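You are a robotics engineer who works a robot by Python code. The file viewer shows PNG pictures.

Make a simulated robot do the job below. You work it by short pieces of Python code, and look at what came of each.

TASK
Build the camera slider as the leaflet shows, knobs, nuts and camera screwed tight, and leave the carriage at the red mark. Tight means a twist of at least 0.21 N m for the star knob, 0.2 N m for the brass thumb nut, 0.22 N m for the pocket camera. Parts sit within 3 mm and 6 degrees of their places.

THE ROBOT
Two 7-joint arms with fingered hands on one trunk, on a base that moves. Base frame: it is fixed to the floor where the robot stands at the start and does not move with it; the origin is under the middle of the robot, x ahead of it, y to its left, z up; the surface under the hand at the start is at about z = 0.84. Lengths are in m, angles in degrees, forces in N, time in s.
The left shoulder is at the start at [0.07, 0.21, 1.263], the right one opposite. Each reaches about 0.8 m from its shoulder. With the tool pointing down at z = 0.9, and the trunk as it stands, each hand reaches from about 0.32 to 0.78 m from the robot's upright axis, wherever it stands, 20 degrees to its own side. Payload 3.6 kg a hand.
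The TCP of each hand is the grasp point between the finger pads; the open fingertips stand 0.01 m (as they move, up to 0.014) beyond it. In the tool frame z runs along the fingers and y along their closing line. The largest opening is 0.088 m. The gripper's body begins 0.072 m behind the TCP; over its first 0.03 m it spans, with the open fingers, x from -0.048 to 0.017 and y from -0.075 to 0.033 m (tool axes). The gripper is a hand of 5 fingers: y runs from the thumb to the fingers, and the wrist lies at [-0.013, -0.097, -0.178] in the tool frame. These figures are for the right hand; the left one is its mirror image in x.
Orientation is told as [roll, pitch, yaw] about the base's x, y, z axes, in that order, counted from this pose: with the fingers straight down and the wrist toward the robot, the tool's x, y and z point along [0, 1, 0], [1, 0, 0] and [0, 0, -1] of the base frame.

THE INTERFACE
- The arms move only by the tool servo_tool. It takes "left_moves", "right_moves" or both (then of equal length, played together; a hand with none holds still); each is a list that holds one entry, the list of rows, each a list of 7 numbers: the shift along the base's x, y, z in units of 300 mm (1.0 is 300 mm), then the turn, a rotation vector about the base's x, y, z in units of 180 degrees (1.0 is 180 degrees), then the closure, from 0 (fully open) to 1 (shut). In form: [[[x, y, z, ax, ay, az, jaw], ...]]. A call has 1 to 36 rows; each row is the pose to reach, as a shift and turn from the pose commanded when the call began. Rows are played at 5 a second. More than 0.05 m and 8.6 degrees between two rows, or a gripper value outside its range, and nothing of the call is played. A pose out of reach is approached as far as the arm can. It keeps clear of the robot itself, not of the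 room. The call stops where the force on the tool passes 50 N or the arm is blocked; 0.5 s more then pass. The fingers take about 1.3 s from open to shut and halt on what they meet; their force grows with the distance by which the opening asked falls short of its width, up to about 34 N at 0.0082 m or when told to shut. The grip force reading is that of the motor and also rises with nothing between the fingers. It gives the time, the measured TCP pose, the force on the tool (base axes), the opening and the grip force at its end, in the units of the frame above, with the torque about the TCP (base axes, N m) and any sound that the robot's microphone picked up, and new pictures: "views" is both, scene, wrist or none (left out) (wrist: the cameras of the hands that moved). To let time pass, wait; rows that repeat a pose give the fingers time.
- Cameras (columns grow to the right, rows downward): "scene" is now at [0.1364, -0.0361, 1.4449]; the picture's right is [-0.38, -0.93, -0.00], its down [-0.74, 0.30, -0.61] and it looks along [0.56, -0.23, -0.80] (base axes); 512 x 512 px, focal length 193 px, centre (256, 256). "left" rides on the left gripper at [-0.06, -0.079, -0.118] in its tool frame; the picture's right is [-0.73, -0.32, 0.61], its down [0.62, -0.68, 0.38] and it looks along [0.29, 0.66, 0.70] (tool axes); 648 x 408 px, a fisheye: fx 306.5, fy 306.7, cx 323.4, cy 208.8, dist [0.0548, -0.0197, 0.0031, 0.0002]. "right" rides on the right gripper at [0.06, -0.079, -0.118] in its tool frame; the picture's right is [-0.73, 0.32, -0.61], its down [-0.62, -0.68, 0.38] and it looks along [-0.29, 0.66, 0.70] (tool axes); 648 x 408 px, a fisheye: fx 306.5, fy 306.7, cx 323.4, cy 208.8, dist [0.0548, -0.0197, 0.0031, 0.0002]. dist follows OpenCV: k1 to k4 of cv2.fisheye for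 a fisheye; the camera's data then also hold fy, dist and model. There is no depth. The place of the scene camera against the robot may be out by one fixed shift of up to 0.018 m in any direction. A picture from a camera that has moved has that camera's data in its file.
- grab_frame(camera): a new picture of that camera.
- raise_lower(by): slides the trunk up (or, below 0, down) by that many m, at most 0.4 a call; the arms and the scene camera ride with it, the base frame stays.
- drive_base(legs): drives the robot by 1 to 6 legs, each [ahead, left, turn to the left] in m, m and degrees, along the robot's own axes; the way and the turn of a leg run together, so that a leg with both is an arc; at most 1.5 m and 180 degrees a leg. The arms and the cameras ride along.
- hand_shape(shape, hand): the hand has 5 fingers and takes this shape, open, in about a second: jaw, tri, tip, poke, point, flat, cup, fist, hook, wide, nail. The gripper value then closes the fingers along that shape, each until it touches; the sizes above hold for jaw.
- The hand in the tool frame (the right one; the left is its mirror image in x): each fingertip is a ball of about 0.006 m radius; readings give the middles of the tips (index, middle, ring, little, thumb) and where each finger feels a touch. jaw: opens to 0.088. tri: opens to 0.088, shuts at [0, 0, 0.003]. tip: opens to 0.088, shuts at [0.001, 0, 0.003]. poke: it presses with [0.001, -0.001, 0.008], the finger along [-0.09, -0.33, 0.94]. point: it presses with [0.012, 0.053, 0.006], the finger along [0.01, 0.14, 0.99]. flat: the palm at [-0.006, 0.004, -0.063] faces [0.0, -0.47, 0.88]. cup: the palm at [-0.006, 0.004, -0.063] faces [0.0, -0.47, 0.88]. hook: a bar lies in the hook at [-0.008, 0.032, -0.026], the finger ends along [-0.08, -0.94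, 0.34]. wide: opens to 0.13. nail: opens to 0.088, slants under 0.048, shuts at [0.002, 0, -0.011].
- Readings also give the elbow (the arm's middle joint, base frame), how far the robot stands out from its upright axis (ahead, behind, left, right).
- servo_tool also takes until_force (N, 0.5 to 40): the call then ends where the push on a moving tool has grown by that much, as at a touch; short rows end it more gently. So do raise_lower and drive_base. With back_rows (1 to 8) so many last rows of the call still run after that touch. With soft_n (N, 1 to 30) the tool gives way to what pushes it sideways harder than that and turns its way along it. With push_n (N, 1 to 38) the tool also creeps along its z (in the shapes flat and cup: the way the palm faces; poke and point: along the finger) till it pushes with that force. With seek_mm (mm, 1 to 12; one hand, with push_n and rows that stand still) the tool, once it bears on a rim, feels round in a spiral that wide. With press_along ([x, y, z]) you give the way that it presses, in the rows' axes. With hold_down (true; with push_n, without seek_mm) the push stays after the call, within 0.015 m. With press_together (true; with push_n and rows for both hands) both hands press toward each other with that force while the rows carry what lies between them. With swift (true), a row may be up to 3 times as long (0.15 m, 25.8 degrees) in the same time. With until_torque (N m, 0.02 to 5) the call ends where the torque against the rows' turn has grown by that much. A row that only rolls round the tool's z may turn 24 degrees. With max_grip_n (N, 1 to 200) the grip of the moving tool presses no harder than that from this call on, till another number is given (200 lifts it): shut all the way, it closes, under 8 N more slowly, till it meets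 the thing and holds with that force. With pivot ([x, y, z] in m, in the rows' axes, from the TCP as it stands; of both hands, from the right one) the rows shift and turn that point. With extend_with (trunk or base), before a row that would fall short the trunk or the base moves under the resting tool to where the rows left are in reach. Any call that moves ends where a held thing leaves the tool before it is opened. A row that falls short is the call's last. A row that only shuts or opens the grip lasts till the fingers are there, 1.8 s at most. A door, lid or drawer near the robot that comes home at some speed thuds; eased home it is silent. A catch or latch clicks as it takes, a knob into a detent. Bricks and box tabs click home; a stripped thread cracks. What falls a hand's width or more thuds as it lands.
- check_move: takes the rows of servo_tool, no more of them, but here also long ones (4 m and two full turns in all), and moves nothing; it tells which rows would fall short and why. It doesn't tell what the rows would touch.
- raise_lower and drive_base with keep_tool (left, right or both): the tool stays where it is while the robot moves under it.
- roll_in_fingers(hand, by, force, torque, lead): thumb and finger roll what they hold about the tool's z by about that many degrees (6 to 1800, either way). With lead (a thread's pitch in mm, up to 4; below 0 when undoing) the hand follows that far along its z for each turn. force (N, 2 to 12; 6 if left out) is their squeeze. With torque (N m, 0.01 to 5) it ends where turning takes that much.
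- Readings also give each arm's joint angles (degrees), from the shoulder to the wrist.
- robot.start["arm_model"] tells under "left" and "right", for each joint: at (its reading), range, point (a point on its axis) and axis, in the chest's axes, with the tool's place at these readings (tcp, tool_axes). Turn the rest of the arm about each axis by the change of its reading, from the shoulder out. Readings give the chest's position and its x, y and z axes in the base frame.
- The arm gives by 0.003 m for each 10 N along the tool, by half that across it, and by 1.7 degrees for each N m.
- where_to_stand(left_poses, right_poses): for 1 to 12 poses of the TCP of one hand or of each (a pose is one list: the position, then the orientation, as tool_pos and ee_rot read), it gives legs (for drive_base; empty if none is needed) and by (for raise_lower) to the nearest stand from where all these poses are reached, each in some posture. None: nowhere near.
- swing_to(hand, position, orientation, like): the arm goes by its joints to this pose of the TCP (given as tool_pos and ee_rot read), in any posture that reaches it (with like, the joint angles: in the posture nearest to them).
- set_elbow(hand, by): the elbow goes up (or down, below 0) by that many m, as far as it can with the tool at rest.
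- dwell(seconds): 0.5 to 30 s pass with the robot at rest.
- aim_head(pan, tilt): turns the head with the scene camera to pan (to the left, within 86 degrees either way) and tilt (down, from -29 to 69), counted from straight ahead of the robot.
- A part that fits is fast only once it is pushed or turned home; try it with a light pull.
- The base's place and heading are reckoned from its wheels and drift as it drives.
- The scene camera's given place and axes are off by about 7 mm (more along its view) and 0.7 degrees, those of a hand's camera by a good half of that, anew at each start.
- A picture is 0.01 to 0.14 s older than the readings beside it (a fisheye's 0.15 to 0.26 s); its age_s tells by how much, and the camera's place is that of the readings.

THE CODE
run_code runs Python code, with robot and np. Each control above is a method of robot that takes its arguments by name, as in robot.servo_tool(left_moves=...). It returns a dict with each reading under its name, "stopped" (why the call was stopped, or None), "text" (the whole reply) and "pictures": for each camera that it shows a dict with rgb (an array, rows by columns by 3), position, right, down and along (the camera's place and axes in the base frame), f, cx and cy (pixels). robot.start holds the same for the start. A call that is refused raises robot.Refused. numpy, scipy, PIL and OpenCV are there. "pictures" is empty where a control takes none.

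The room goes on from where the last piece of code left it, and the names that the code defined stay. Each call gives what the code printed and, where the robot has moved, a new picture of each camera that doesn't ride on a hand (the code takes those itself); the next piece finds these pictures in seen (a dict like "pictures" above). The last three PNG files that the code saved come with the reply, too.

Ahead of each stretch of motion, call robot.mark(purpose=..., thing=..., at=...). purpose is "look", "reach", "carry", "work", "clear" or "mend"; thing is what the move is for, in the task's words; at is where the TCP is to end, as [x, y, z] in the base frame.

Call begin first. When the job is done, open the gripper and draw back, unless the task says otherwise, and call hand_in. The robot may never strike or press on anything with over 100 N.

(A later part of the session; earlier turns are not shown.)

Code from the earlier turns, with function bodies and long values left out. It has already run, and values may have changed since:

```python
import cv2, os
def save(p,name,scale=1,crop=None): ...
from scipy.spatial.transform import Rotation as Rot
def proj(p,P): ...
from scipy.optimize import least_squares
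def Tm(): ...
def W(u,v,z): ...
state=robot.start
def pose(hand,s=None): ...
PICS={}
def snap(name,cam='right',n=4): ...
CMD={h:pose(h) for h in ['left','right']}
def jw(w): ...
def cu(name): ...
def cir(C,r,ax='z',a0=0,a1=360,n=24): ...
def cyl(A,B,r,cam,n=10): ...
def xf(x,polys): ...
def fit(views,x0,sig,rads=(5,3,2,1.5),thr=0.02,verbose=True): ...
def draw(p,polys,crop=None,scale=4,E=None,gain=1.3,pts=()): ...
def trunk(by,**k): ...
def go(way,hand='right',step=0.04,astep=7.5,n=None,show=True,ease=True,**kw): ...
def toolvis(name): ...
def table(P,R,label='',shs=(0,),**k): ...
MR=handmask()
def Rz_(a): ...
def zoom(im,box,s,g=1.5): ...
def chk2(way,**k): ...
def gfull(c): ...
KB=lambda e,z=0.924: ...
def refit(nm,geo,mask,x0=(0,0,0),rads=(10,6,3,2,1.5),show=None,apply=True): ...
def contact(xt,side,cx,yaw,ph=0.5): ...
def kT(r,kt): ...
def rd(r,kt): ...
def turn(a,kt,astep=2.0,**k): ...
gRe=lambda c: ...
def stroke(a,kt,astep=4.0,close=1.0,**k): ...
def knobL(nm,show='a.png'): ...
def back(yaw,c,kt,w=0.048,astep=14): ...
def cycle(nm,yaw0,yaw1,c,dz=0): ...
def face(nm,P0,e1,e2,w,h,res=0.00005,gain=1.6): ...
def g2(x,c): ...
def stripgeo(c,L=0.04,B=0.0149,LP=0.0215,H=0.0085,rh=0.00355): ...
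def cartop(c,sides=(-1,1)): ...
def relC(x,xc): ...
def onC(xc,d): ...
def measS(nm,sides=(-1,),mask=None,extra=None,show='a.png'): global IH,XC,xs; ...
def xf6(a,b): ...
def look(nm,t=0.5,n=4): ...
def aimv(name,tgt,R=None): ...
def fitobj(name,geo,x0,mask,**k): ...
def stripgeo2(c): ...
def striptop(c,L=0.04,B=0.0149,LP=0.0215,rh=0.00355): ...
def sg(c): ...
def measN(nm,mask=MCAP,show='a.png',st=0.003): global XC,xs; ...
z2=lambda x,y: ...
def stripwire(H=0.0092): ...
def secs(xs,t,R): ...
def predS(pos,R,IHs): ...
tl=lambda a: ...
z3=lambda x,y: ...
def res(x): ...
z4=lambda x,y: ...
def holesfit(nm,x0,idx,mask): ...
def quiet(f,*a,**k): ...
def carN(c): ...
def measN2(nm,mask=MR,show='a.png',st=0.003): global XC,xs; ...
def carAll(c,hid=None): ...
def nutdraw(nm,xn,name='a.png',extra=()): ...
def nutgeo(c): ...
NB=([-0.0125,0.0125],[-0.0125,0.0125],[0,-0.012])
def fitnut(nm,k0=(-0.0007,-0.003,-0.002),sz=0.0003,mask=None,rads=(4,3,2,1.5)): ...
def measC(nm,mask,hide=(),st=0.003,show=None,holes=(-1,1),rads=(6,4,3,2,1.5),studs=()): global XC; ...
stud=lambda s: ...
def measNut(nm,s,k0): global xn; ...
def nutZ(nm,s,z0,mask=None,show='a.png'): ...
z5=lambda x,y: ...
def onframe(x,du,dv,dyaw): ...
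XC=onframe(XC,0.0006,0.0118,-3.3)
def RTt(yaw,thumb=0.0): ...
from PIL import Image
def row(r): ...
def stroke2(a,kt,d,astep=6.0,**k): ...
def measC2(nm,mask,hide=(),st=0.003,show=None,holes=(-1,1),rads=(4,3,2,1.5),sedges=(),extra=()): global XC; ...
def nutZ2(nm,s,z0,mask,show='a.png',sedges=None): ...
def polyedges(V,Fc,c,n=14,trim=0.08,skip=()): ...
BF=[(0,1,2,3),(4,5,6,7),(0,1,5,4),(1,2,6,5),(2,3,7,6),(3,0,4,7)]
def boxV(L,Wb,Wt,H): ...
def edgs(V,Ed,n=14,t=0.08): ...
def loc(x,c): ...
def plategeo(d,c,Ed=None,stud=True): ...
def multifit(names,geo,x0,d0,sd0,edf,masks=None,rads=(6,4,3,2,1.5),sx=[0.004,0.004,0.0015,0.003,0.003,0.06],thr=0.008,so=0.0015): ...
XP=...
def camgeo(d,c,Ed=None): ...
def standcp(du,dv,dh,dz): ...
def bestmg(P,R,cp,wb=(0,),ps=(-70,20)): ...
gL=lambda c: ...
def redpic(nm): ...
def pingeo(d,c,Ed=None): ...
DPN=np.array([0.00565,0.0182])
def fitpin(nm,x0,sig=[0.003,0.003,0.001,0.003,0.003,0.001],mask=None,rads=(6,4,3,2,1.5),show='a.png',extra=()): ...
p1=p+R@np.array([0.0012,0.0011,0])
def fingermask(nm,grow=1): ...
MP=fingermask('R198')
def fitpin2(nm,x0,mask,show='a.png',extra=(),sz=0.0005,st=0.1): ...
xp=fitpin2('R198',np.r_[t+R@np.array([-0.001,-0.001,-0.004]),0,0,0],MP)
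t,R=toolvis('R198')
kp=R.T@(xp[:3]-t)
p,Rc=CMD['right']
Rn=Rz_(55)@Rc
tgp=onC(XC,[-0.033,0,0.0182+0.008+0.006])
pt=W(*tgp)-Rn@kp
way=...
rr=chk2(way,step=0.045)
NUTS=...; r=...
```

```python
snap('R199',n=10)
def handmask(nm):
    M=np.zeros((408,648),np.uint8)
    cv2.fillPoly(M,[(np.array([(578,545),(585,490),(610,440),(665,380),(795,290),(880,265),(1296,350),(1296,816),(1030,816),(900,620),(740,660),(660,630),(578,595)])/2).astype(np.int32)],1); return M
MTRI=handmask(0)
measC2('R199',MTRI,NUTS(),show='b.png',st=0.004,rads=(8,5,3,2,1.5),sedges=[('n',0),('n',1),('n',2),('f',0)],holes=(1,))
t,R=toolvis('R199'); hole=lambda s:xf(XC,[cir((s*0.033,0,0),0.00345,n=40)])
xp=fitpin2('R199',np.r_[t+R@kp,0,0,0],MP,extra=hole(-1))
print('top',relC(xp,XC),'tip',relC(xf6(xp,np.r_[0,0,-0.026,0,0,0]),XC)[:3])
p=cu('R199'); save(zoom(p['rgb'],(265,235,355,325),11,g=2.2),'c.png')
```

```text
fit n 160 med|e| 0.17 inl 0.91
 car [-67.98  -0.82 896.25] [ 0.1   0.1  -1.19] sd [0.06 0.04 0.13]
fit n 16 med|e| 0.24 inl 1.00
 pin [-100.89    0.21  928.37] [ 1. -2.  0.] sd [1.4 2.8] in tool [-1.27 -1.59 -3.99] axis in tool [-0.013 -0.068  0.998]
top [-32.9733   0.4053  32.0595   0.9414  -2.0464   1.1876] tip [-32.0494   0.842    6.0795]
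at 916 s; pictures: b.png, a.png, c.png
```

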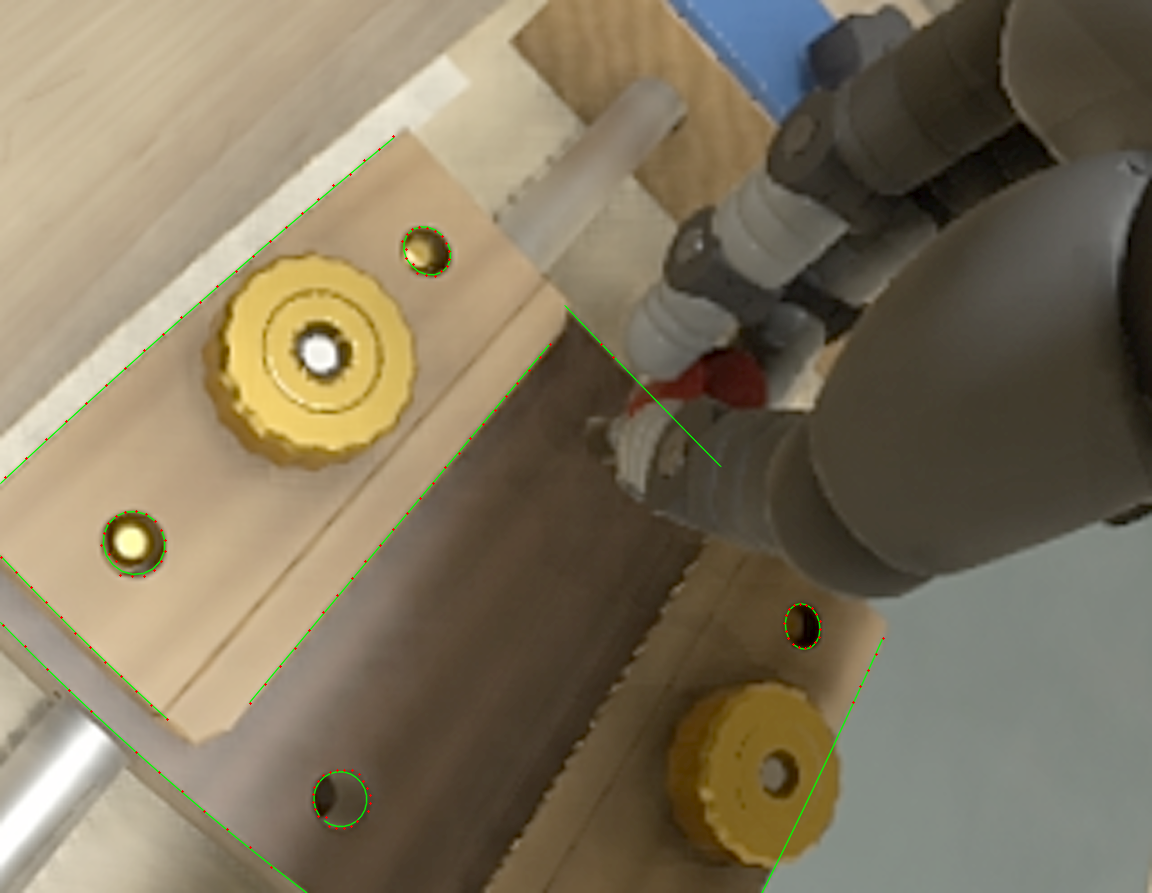

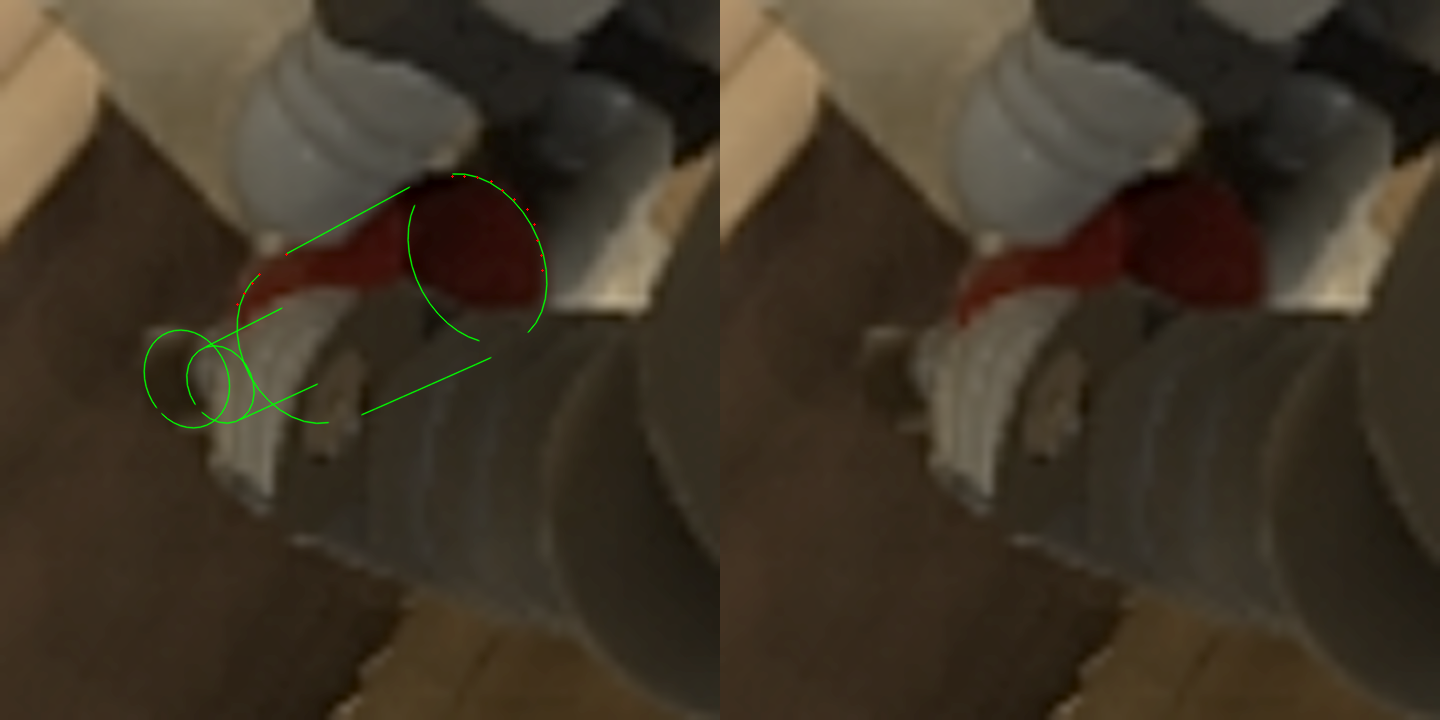

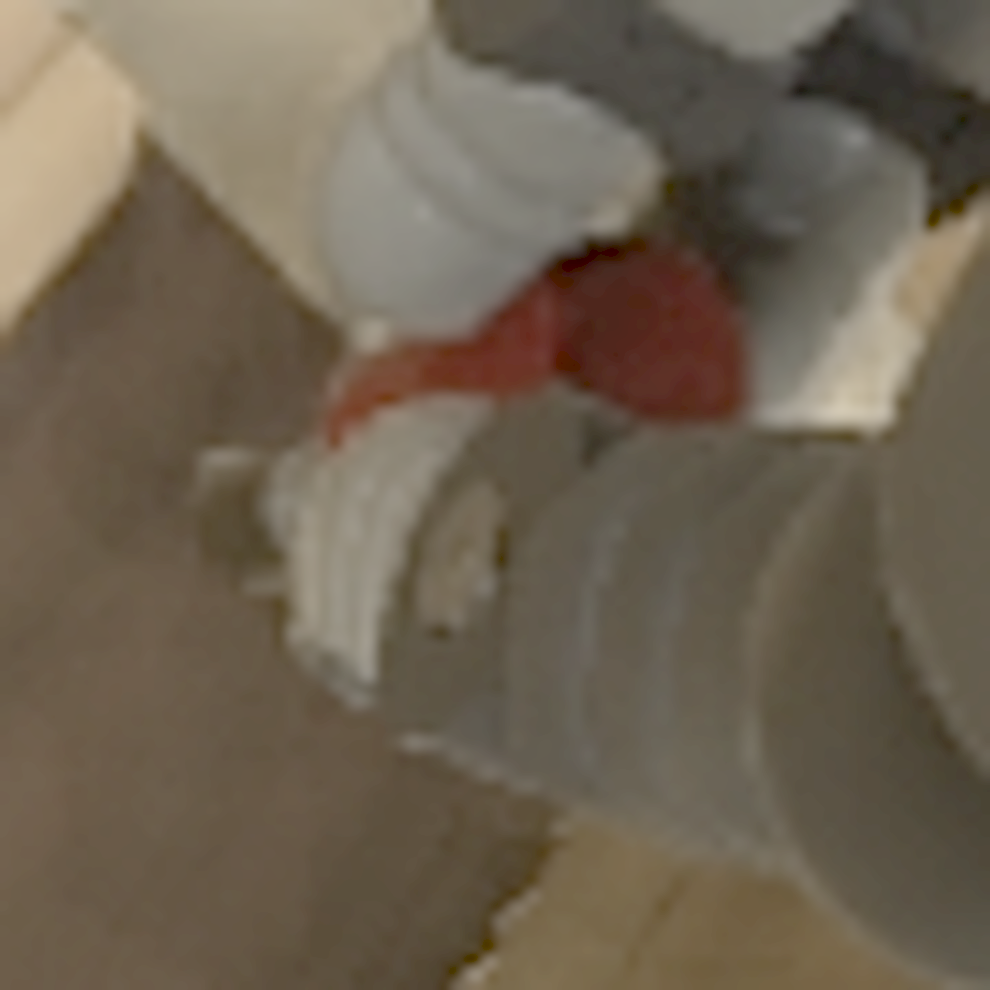

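```python
p,R=CMD['right']; p1=p+Tm()@[-0.0005,-0.0005,0]
r=go([(p1-[0,0,0.002],R,None),(p1-[0,0,0.0155],R,None,0.0015)],until_force=2.0)
look('R200',n=8); measC2('R200',MTRI,NUTS(),show='b.png',st=0.004,rads=(8,5,3,2,1.5),sedges=[('n',0),('n',1),('n',2),('f',0)],holes=(1,))
t,R=toolvis('R200'); xp=fitpin2('R200',np.r_[t+R@kp,0,0,0],MP,extra=hole(-1),sz=0.001)
print('top',relC(xp,XC),'tip',relC(xf6(xp,np.r_[0,0,-0.027,0,0,0]),XC)[:3],'tcp',relC(np.r_[t,0,0,0],XC)[:3])
```

```text
t 917.6 stopped: stopped in row 5 (right hand): the force on the tool changed by as much as was asked; the commanded pose now lies on the row's line, as far along as the tool got
  right uvz [-0.103   0.0001  0.9205] rot [  0.1  -1.8 100. ] F(uvz) [ 0.4 -0.1  0.2] T [ 0.01  0.02 -0.03] w 0.0047 gf 5.3 q [33.2, 5.9, -61.2, 79.4, 38.0, -53.5, -10.5]
   right_touch : [[0.0038, 0.002, 0.0036], [-0.0051, 0.0053, 0.0031], None, None, [-0.0017, -0.0064, 0.0024]]
   right joints allow a turn about the tool's z of : [50.0, -70.0]
   stopped in row 5 (right hand) : the force on the tool changed by as much as was asked; the commanded pose now lies on the row's line, as far along as the tool got
  (CMD reset to measured)
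  err mm [-0.  0. 11.] deg [-0.15  0.28 -0.01] chest z 1.3604 elbow [0.29   0.0176 1.1142]
fit n 143 med|e| 0.18 inl 0.92
 car [-67.39   0.5  897.18] [ 0.18 -0.27 -1.22] sd [0.06 0.04 0.14]
fit n 16 med|e| 0.15 inl 0.94
 pin [-100.73    0.94  924.31] [1.5 0.6 0. ] sd [1.3 2.7] in tool [-1.05 -1.82 -3.79] axis in tool [-0.029 -0.023  0.999]
top [-33.2138  -0.186   27.2818   1.3667   0.8611   1.2133] tip [-33.6263   0.4536   0.2925] tcp [-34.9117  -1.5984  23.5612]
at 918 s; pictures: scene, b.png, a.png
```

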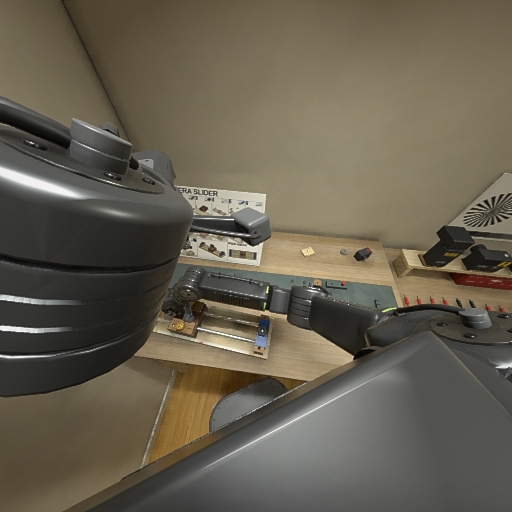

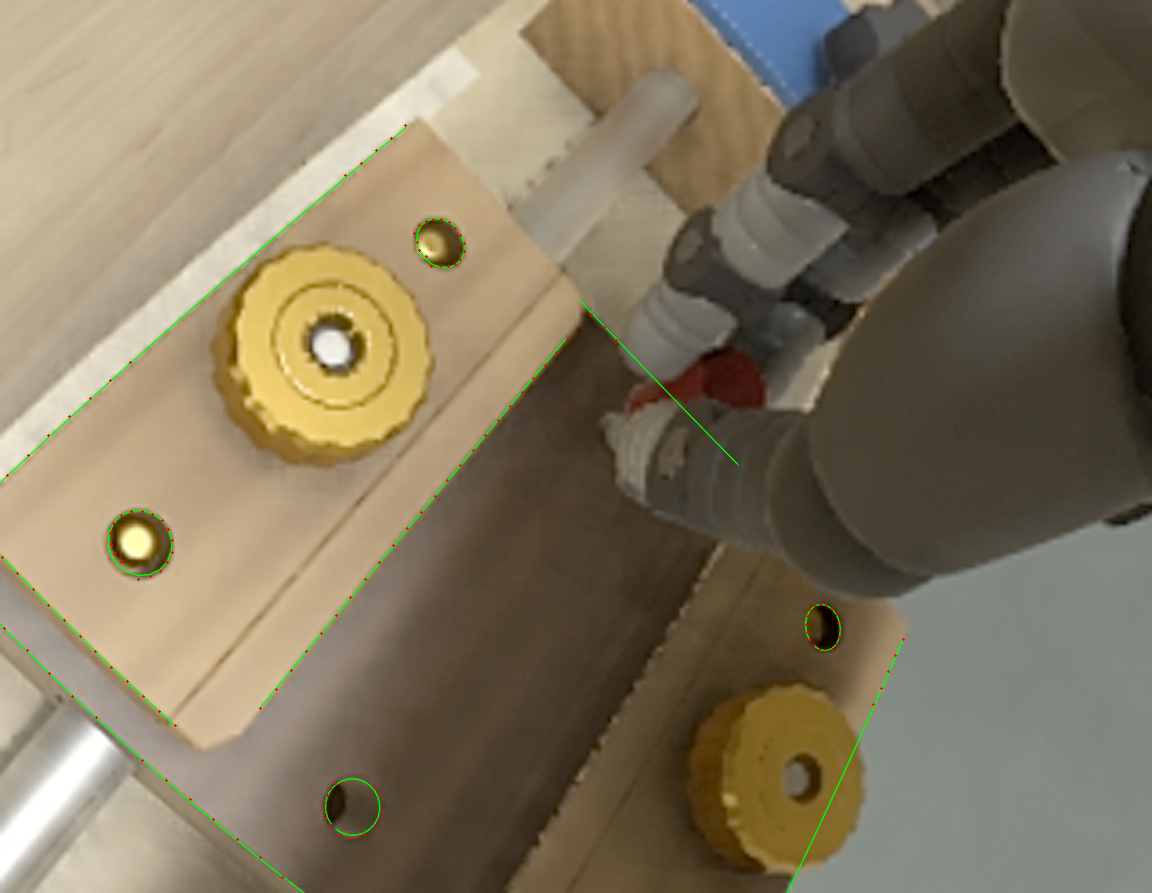

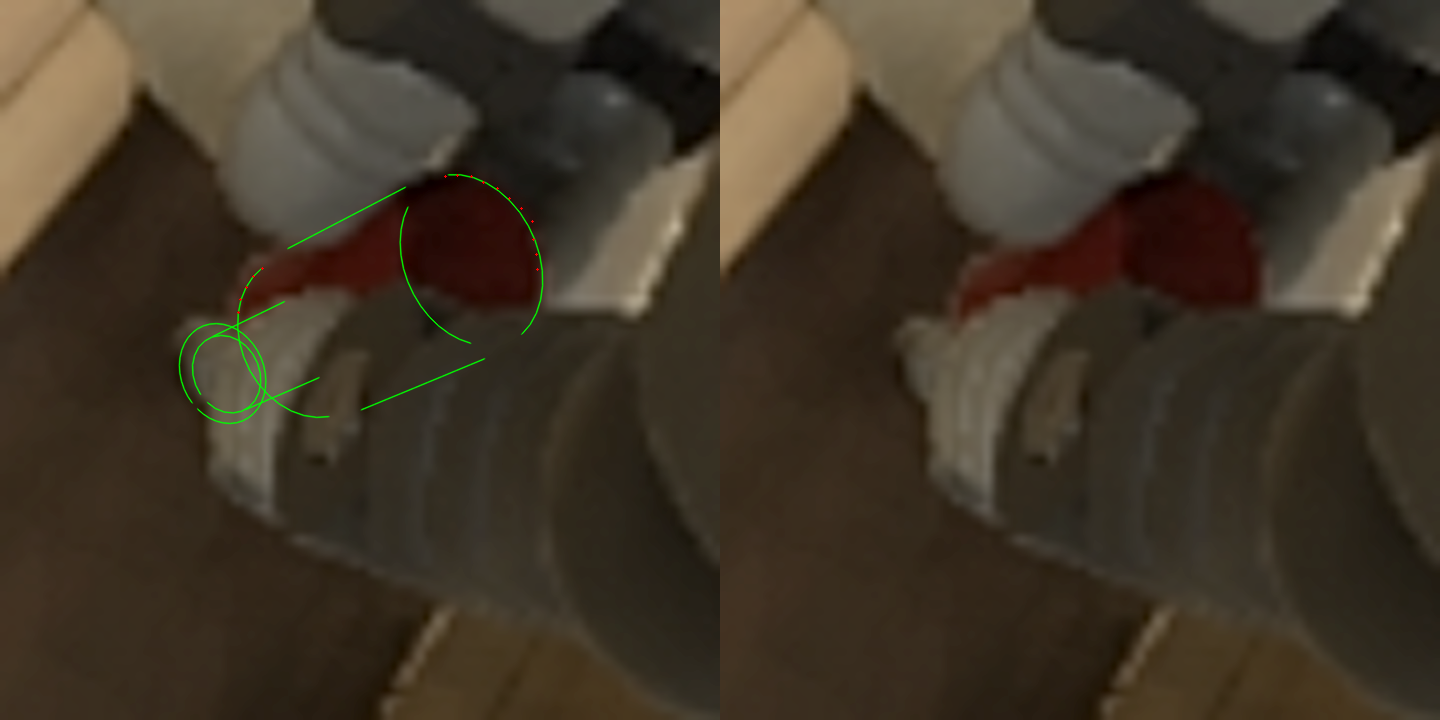

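```python
p,R=CMD['right']; p1=p+Tm()@[0.0005,-0.0003,0]
r=go([(p1,R,None),(p1-[0,0,0.0105],R,None,0.0013)],until_force=3.0)
look('R201',n=8); measC2('R201',MTRI,NUTS(),show='b.png',st=0.004,rads=(8,5,3,2,1.5),sedges=[('n',0),('n',1),('n',2),('f',0)],holes=(1,))
t,R=toolvis('R201'); xp=fitpin2('R201',np.r_[t+R@kp,0,0,0],MP,extra=hole(-1),sz=0.001)
print('top',relC(xp,XC),'tip',relC(xf6(xp,np.r_[0,0,-0.027,0,0,0]),XC)[:3],'tcp',relC(np.r_[t,0,0,0],XC)[:3],state['right_mean force'])
```

```text
t 920.5 stopped: None
  right uvz [-0.1025  0.0005  0.9112] rot [  0.1  -1.8 100. ] F(uvz) [ 0.1 -1.1  1. ] T [-0.02  0.01  0.  ] w 0.0047 gf 4.6 q [32.8, 5.5, -61.5, 77.6, 38.1, -52.0, -11.4]
   right_touch : [[0.0027, 0.0018, 0.0027], [-0.0045, 0.005, 0.0028], None, None, [-0.0012, -0.0062, 0.0023]]
   right joints allow a turn about the tool's z of : [50.0, -70.0]
  err mm [-0.   0.7  1.2] deg [0. 0. 0.] chest z 1.3605 elbow [0.2891 0.019  1.1115]
fit n 141 med|e| 0.19 inl 0.93
 car [-67.85   0.46 897.53] [ 0.26 -0.22 -1.14] sd [0.06 0.04 0.12]
fit n 16 med|e| 0.13 inl 1.00
 pin [-101.36    0.9   915.45] [-1.4 -2.7  0. ] sd [1.4 3.4] in tool [-1.42 -1.67 -4.1 ] axis in tool [ 0.033 -0.072  0.997]
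top [-33.436   -0.1463  18.0464  -1.6841  -2.4945   1.15  ] tip [-32.2531  -0.9277  -8.9164] tcp [-34.9328  -1.9056  14.0155] [0.0, -0.23, 1.31]
at 921 s; pictures: scene, b.png, a.png
```

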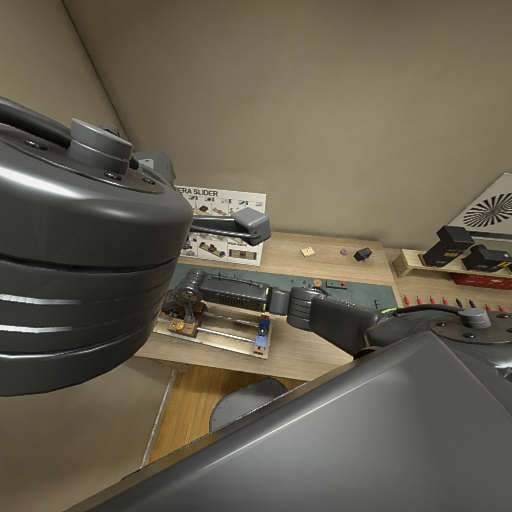

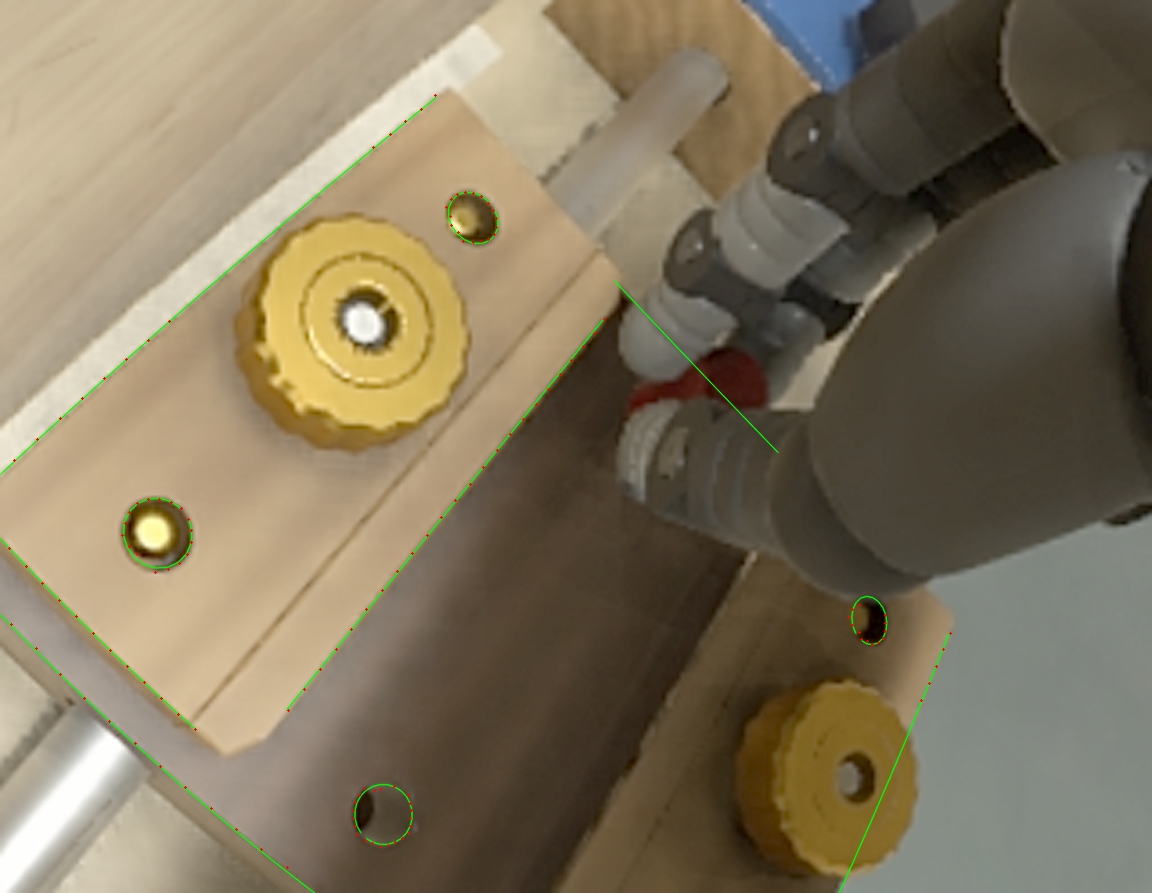

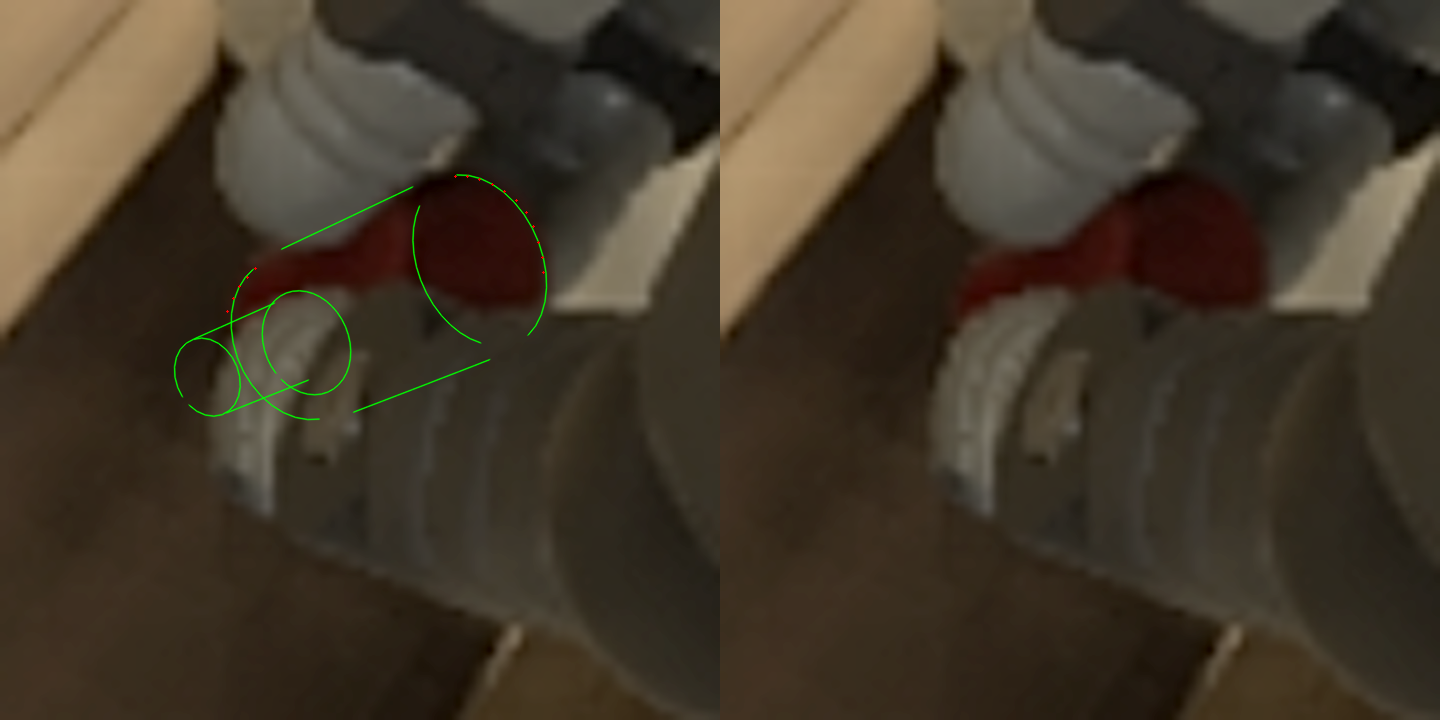

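```python
p,R=CMD['right']
robot.mark(purpose='clear',thing='red pin',at=[float(x) for x in p+[0,0,0.03]])
r=go([(p,R,jw(0.02)),(p+[0,0,0.008],R,None,0.008),(p+Tm()@[0.002,0,0.03],R,jw(0.03),0.015)],max_grip_n=200)
look('R202'); Image.fromarray(PICS['R202']['rgb']).resize((1296,816),Image.LANCZOS).save('a.png')
Rp=RTt(-56.5,1.5); hov=W(XP[0],XP[1],0.945)
table(hov,Rp,'hover'); table(W(XP[0],XP[1],0.852),Rp,'grasp dz -0.05',dz=-0.05); table(W(XP[0],XP[1],0.852),Rp,'grasp dz -0.03',dz=-0.03)
way=[(W(-0.02,0.04,0.985),RTt(85,1.5),jw(0.05)),(W(0.2,0.2,0.985),RTt(20,1.5),jw(0.065)),(W(0.3,0.36,0.96),RTt(-40,1.5),jw(0.068)),(hov,Rp,None)]
rr=chk2(way,step=0.045,astep=8)
```

```text
t 923.2 stopped: None
  right uvz [-0.1017  0.0006  0.9407] rot [  0.1  -1.8 100. ] F(uvz) [ 1.2 -0.1  0.1] T [-0.02  0.05 -0.01] w 0.0305 gf 0.2 q [33.9, 6.8, -60.5, 83.3, 37.9, -56.8, -8.7]
   right joints allow a turn about the tool's z of : [50.0, -80.0]
  err mm [-1.2  0.8  0.7] deg [0. 0. 0.] chest z 1.3604 elbow [0.2915 0.0269 1.1119]
hover
   sh0 N psi -130..-105 best -130 mg 14 [ 44.  -5.  49.  59. -68. -67.  62.] [0.25 0.05 1.15]
   sh0 N psi 10..50 best 40 mg 15 [  82.   39. -132.   59.   71.  -65.  128.] [0.39 0.17 1.31]
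   sh0 F psi -130..-105 best -130 mg 14 [  44.   -5.   49.   59.  112.   67. -118.] [0.25 0.05 1.15]
   sh0 F psi 10..50 best 40 mg 15 [  82.   39. -132.   59. -109.   65.  -52.] [0.39 0.17 1.31]
   sh0 F psi 130..130 best 130 mg 3 [ 87.  -0. 144.  59.  -5.  29. -83.] [0.23 0.13 1.32]
grasp dz -0.05
   sh0 N psi -130..-75 best -130 mg 19 [ 44.  -2.  50.  48. -70. -62.  70.] [0.27 0.06 1.1 ]
   sh0 N psi -15..55 best 40 mg 19 [  74.   35. -128.   48.   71.  -62.  126.] [0.37 0.16 1.22]
   sh0 F psi -130..-75 best -130 mg 19 [  44.   -2.   50.   48.  110.   62. -110.] [0.27 0.06 1.1 ]
   sh0 F psi -15..55 best 40 mg 19 [  74.   35. -128.   48. -109.   62.  -54.] [0.37 0.16 1.22]
grasp dz -0.03
   sh0 N psi -130..55 best -130 mg 21 [ 44.  -0.  51.  41. -72. -60.  74.] [0.27 0.07 1.12]
   sh0 F psi -130..-70 best -130 mg 21 [  44.   -0.   51.   41.  108.   60. -106.] [0.27 0.07 1.12]
   sh0 F psi -20..55 best 40 mg 21 [  69.   32. -126.   41. -109.   60.  -56.] [0.36 0.15 1.22]
23 every row is in reach
at 924 s; pictures: scene, a.png
```

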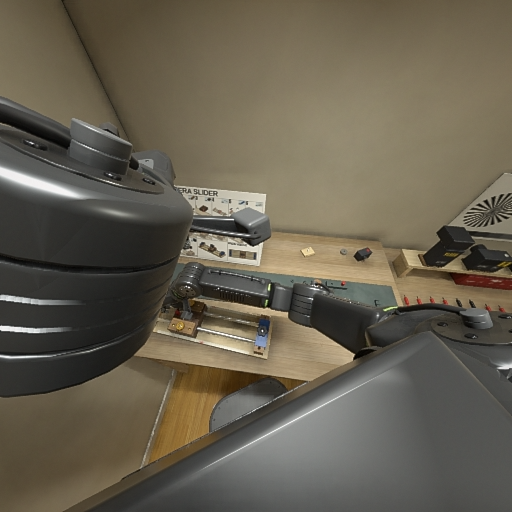

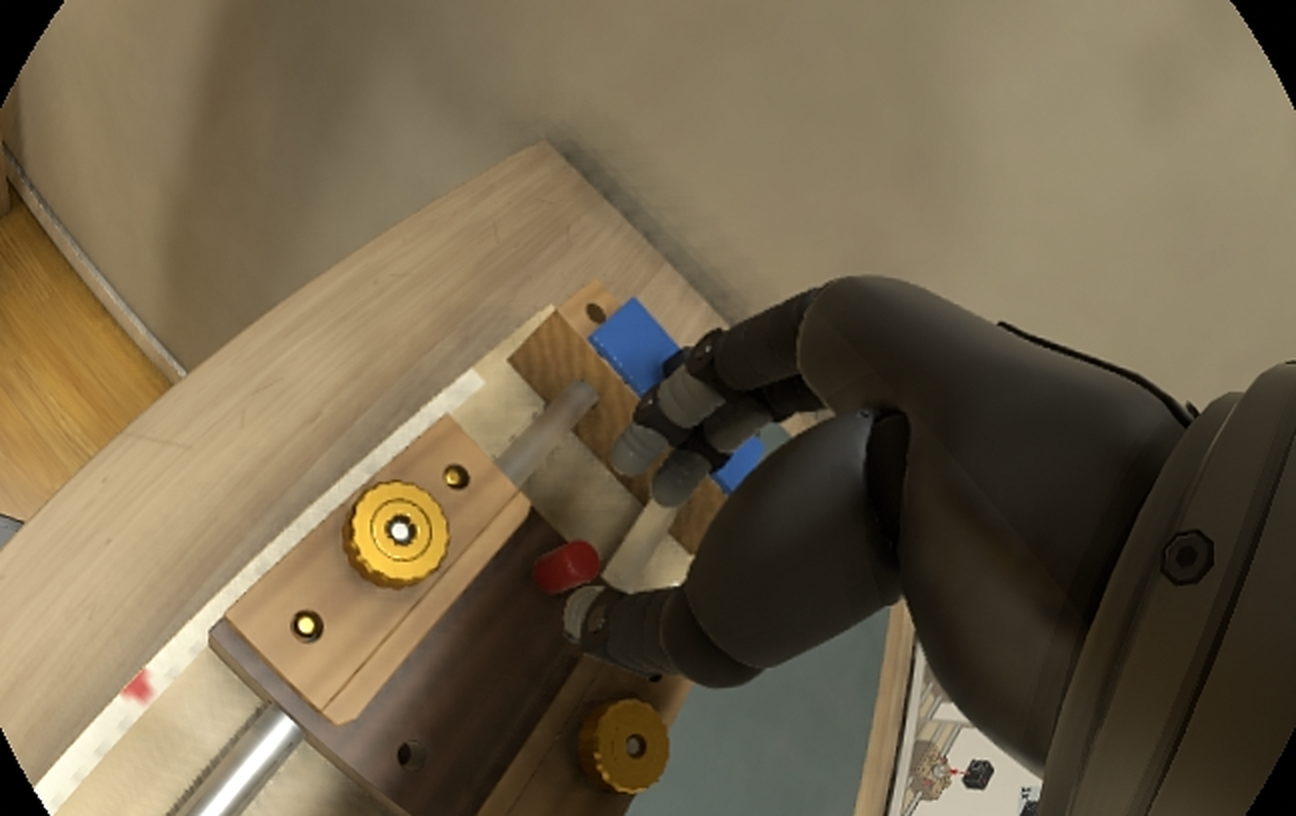

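```python
robot.mark(purpose='reach',thing='dovetail plate',at=[float(x) for x in W(XP[0],XP[1],0.852)])
r=go(way,step=0.045,astep=8)
if r['stopped'] is None and np.linalg.norm(pose('right')[0]-hov)<0.006:
    trunk(-0.05)
    look('R203',n=6); Image.fromarray(PICS['R203']['rgb']).resize((1296,816),Image.LANCZOS).save('a.png'); print(state['right_fingertips'])
```

```text
t 929.9 stopped: None
  right uvz [0.3231 0.408  0.9447] rot [ -0.5  -1.3 -56.4] F(uvz) [ 0.3 -0.5  0.2] T [-0.01 -0.03  0.01] w 0.069 gf 0.0 q [67.6, 44.8, -99.3, 59.9, 51.1, -77.3, 121.7]
   right joints allow a turn about the tool's z of : [30.0, -80.0]
  err mm [ 0.3 -0.2 -0.3] deg [-0.53 -0.11  0.08] chest z 1.3614 elbow [0.4245 0.1558 1.2657]
t 931.2 stopped: None
  right uvz [0.3225 0.4076 0.8958] rot [ -0.3  -1.3 -56.4] F(uvz) [ 0.6 -0.4  0.7] T [ 0.02 -0.02 -0.02] w 0.069 gf 0.0 q [68.9, 44.8, -101.6, 60.2, 52.4, -76.7, 122.3]
 chest [0.0692, -0.2011, 1.3117]
[[0.0081, 0.0398, 0.0045], [-0.0073, 0.0393, 0.0027], [-0.0205, -0.0068, -0.0458], [-0.0306, -0.0064, -0.0524], [0.0001, -0.0411, 0.0026]]
at 932 s; pictures: scene, a.png
```

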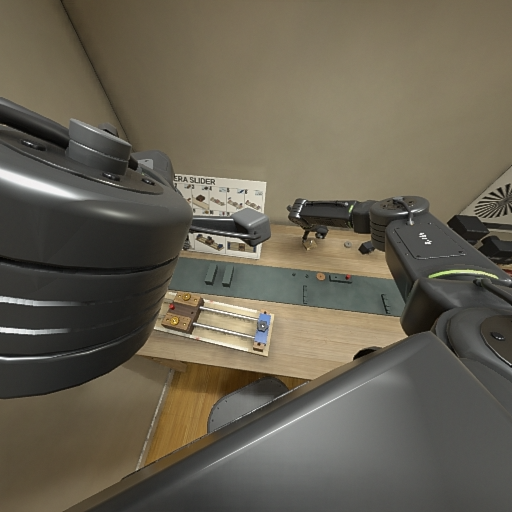

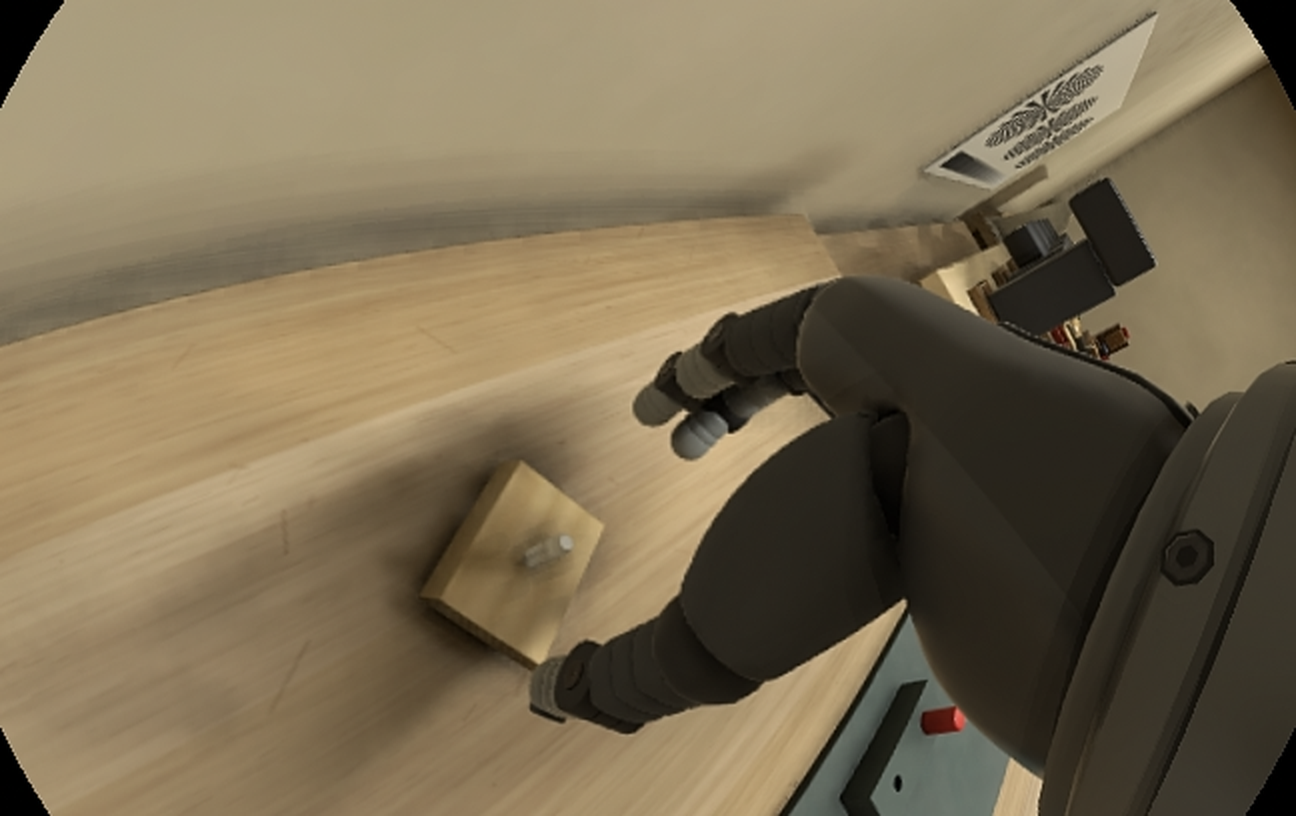

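```python
M69=np.zeros((408,648),np.uint8)
cv2.fillPoly(M69,[(np.array([(628,410),(660,350),(720,308),(800,285),(880,265),(1296,350),(1296,816),(1030,816),(900,620),(760,700),(630,740),(525,715),(525,660),(585,635),(675,595),(690,500),(665,450)])/2).astype(np.int32)],1)
def plategeo(d,c,Ed=None,stud=True):
    V=boxV(*d[:4]); Ed=polyedges(V,BF,c) if Ed is None else Ed; G=edgs(V,Ed,n=18)
    if stud: G+=[cir((0,0,d[3]+d[4]),d[5],n=14)]
    return G
XP2,DPL2,im=multifit(['R203','R85','R43','R69'],plategeo,XP,np.array([0.0515,0.043,0.0355,0.009,0.0205,0.002]),[0.001,0.003,0.002,0.001,0.002,0.0003],lambda d,c:polyedges(boxV(*d[:4]),BF,c),masks=[M69,MR,MR,MR],rads=(6,4,3,2,1.5)); save(im,'a.png')
save(zoom(PICS['R203']['rgb'],(195,215,320,350),8,g=1.5),'b.png')
```

```text
fit n 548 med|e| 0.13 inl 0.95
pose [322.7 408.7 842. ] [ 0.2 -0.1 33.6] dims [51.73 39.02 35.63  8.51 19.22  1.51] sd [0.25 0.28 0.23 0.12 0.17 0.09]
at 932 s; pictures: a.png, b.png
```

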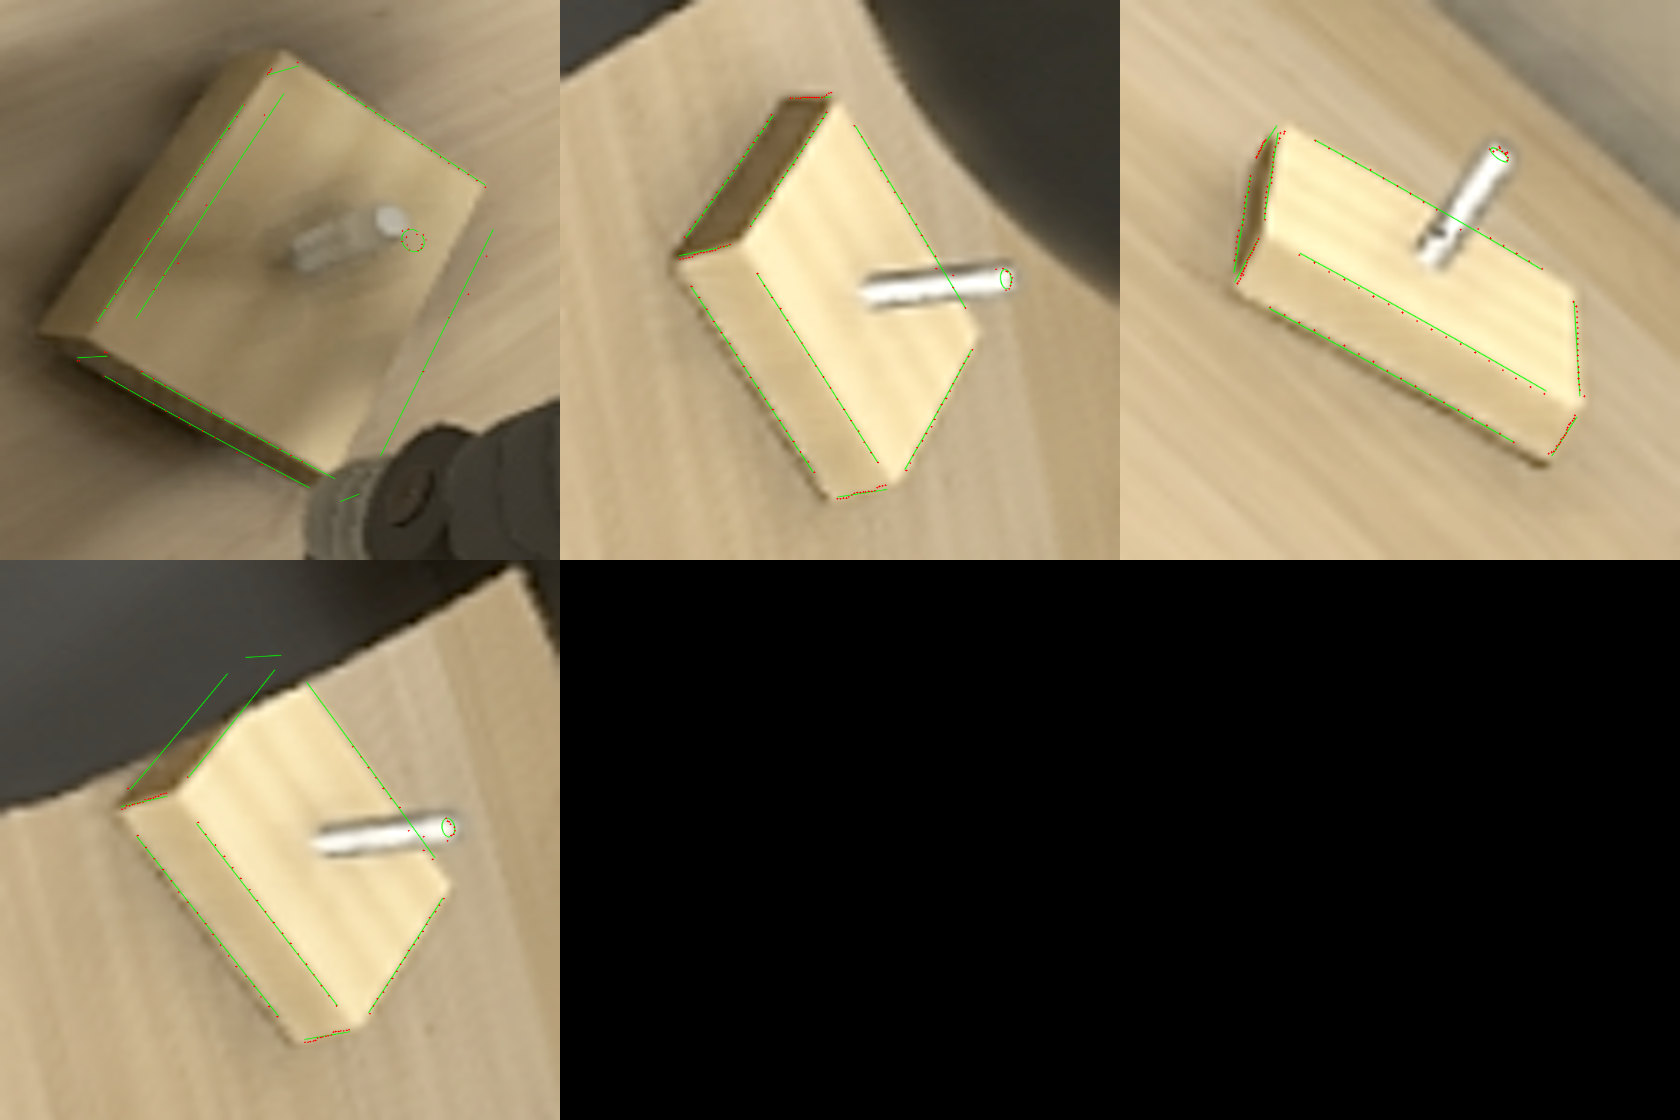

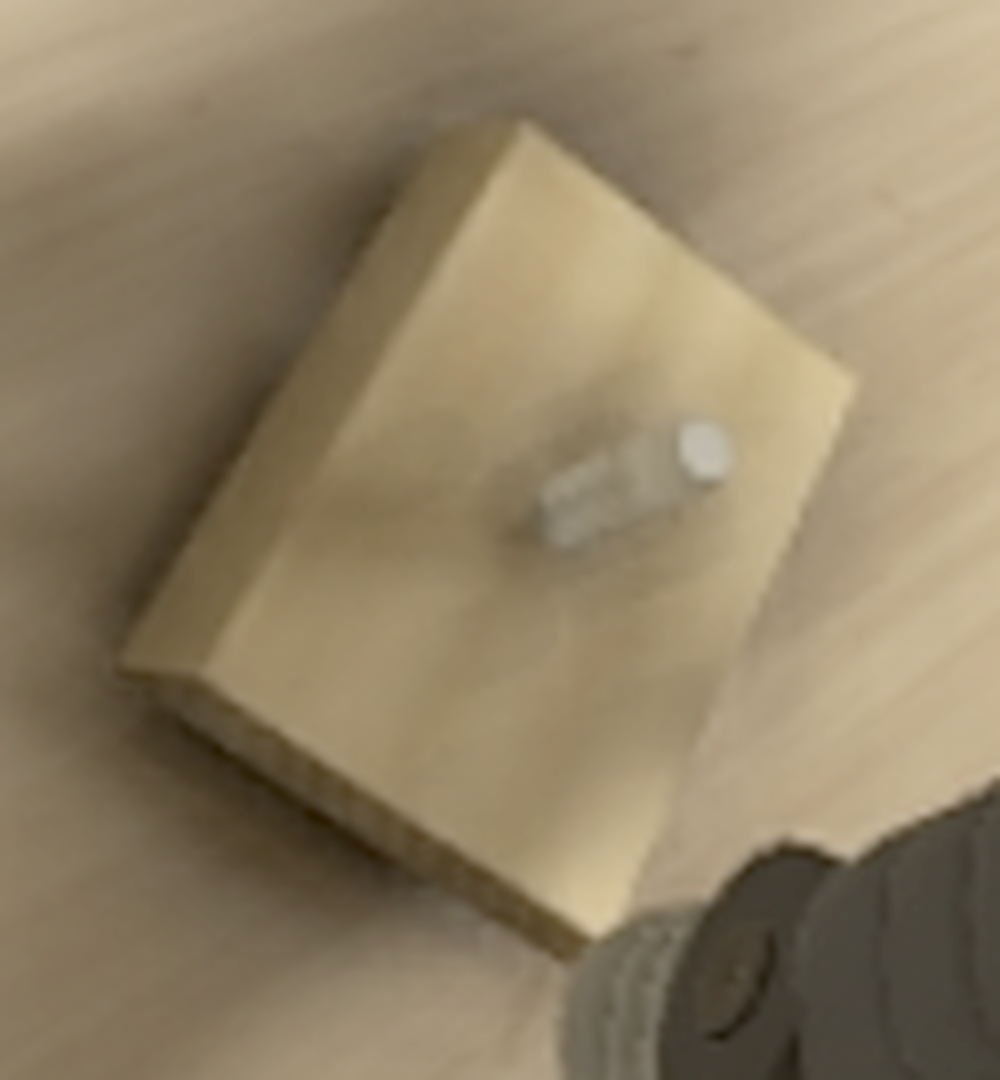

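```python
p=cu('R203'); px=lambda a:np.array(a)/8+[195,215]-0.5+1/16
obs=np.array([px(a) for a in[(525,120),(858,380),(205,672),(450,128),(120,665),(705,450)]])
def pts_(z):
    V=boxV(0.0517,z[4],0.0356,z[5]); return xf(np.r_[z[:3],0,0,z[3]],[np.array([V[6],V[5],V[7],V[2],V[3],[0,0,z[5]+z[6]]])])[0]
s=least_squares(lambda z:np.r_[(proj(p,pts_(z))-obs).ravel(),(z[2]-0.8425)/0.002],np.r_[XP[:3],XP[5],0.042,0.009,0.02]); print(s.x*1000,np.degrees(s.x[3]),s.fun.round(2))
x0=np.r_[s.x[:3],0,0,s.x[3]]
def multifit2(names,x0s,geo,d0,sd0,edf,masks,rads=(3,2,1.5),sx=[0.002,0.002,0.002,0.006,0.006,0.02],thr=0.008):
    nd=len(d0); views=[]
    for i,nm in enumerate(names):
        p=cu(nm); c=loc(x0s[i],p['position']); Ed=edf(d0,c)
        views.append((lambda z,p=p:p,lambda z,cc,i=i,c=c,Ed=Ed:xf(z[nd+6*i:nd+6*i+6],geo(z[:nd],c,Ed)),masks[i]))
    z,sd,E=fit(views,np.r_[d0,np.concatenate(x0s)],list(sd0)+list(sx)*len(names),rads=rads,thr=thr)
    print('dims',(z[:nd]*1000).round(2),'sd',(sd[:nd]*1000).round(2)); X=z[nd:].reshape(-1,6)
    for nm,x in zip(names,X): print(' ',nm,(x[:3]*1000).round(1),np.degrees(x[3:]).round(1))
    ims=[cv2.resize(draw(v[0](z),v[1](z,None),E=e),(700,700)) for v,e in zip(views,E)]
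    while len(ims)%2: ims.append(ims[0]*0)
    return X,z[:nd],np.vstack([np.hstack(ims[i:i+2]) for i in range(0,len(ims),2)])
X,DPL,im=multifit2(['R203','R85','R43','R69'],[x0,XP2,XP2,XP2],plategeo,np.array([0.0517,s.x[4],0.0356,s.x[5],s.x[6],0.002]),[0.001,0.002,0.001,0.001,0.001,0.0003],lambda d,c:polyedges(boxV(*d[:4]),BF,c),[M69,MR,MR,MR]); save(im,'a.png'); XP=X[0]
```

```text
[322.4441 412.0617 841.9923 585.4076  42.3152   7.6214  20.0069] 33.541384399868264 [-0.18 -0.03  0.61  0.22 -0.44  0.13 -0.38 -0.09  0.5  -0.19 -0.02 -0.05 -0.25]
fit n 608 med|e| 0.16 inl 0.95
dims [51.65 41.04 34.87  7.89 19.42  1.77] sd [0.2  0.25 0.17 0.12 0.16 0.09]
  R203 [320.3 412.2 844.4] [ 0.4  0.7 33. ]
  R85 [321.3 409.8 842.4] [ 0.5 -0.3 33.7]
  R43 [322.5 409.7 841.4] [ 0.5 -0.1 33.8]
  R69 [323.5 409.3 841.9] [ 0.5 -0.3 32.9]
at 932 s; pictures: a.png
```

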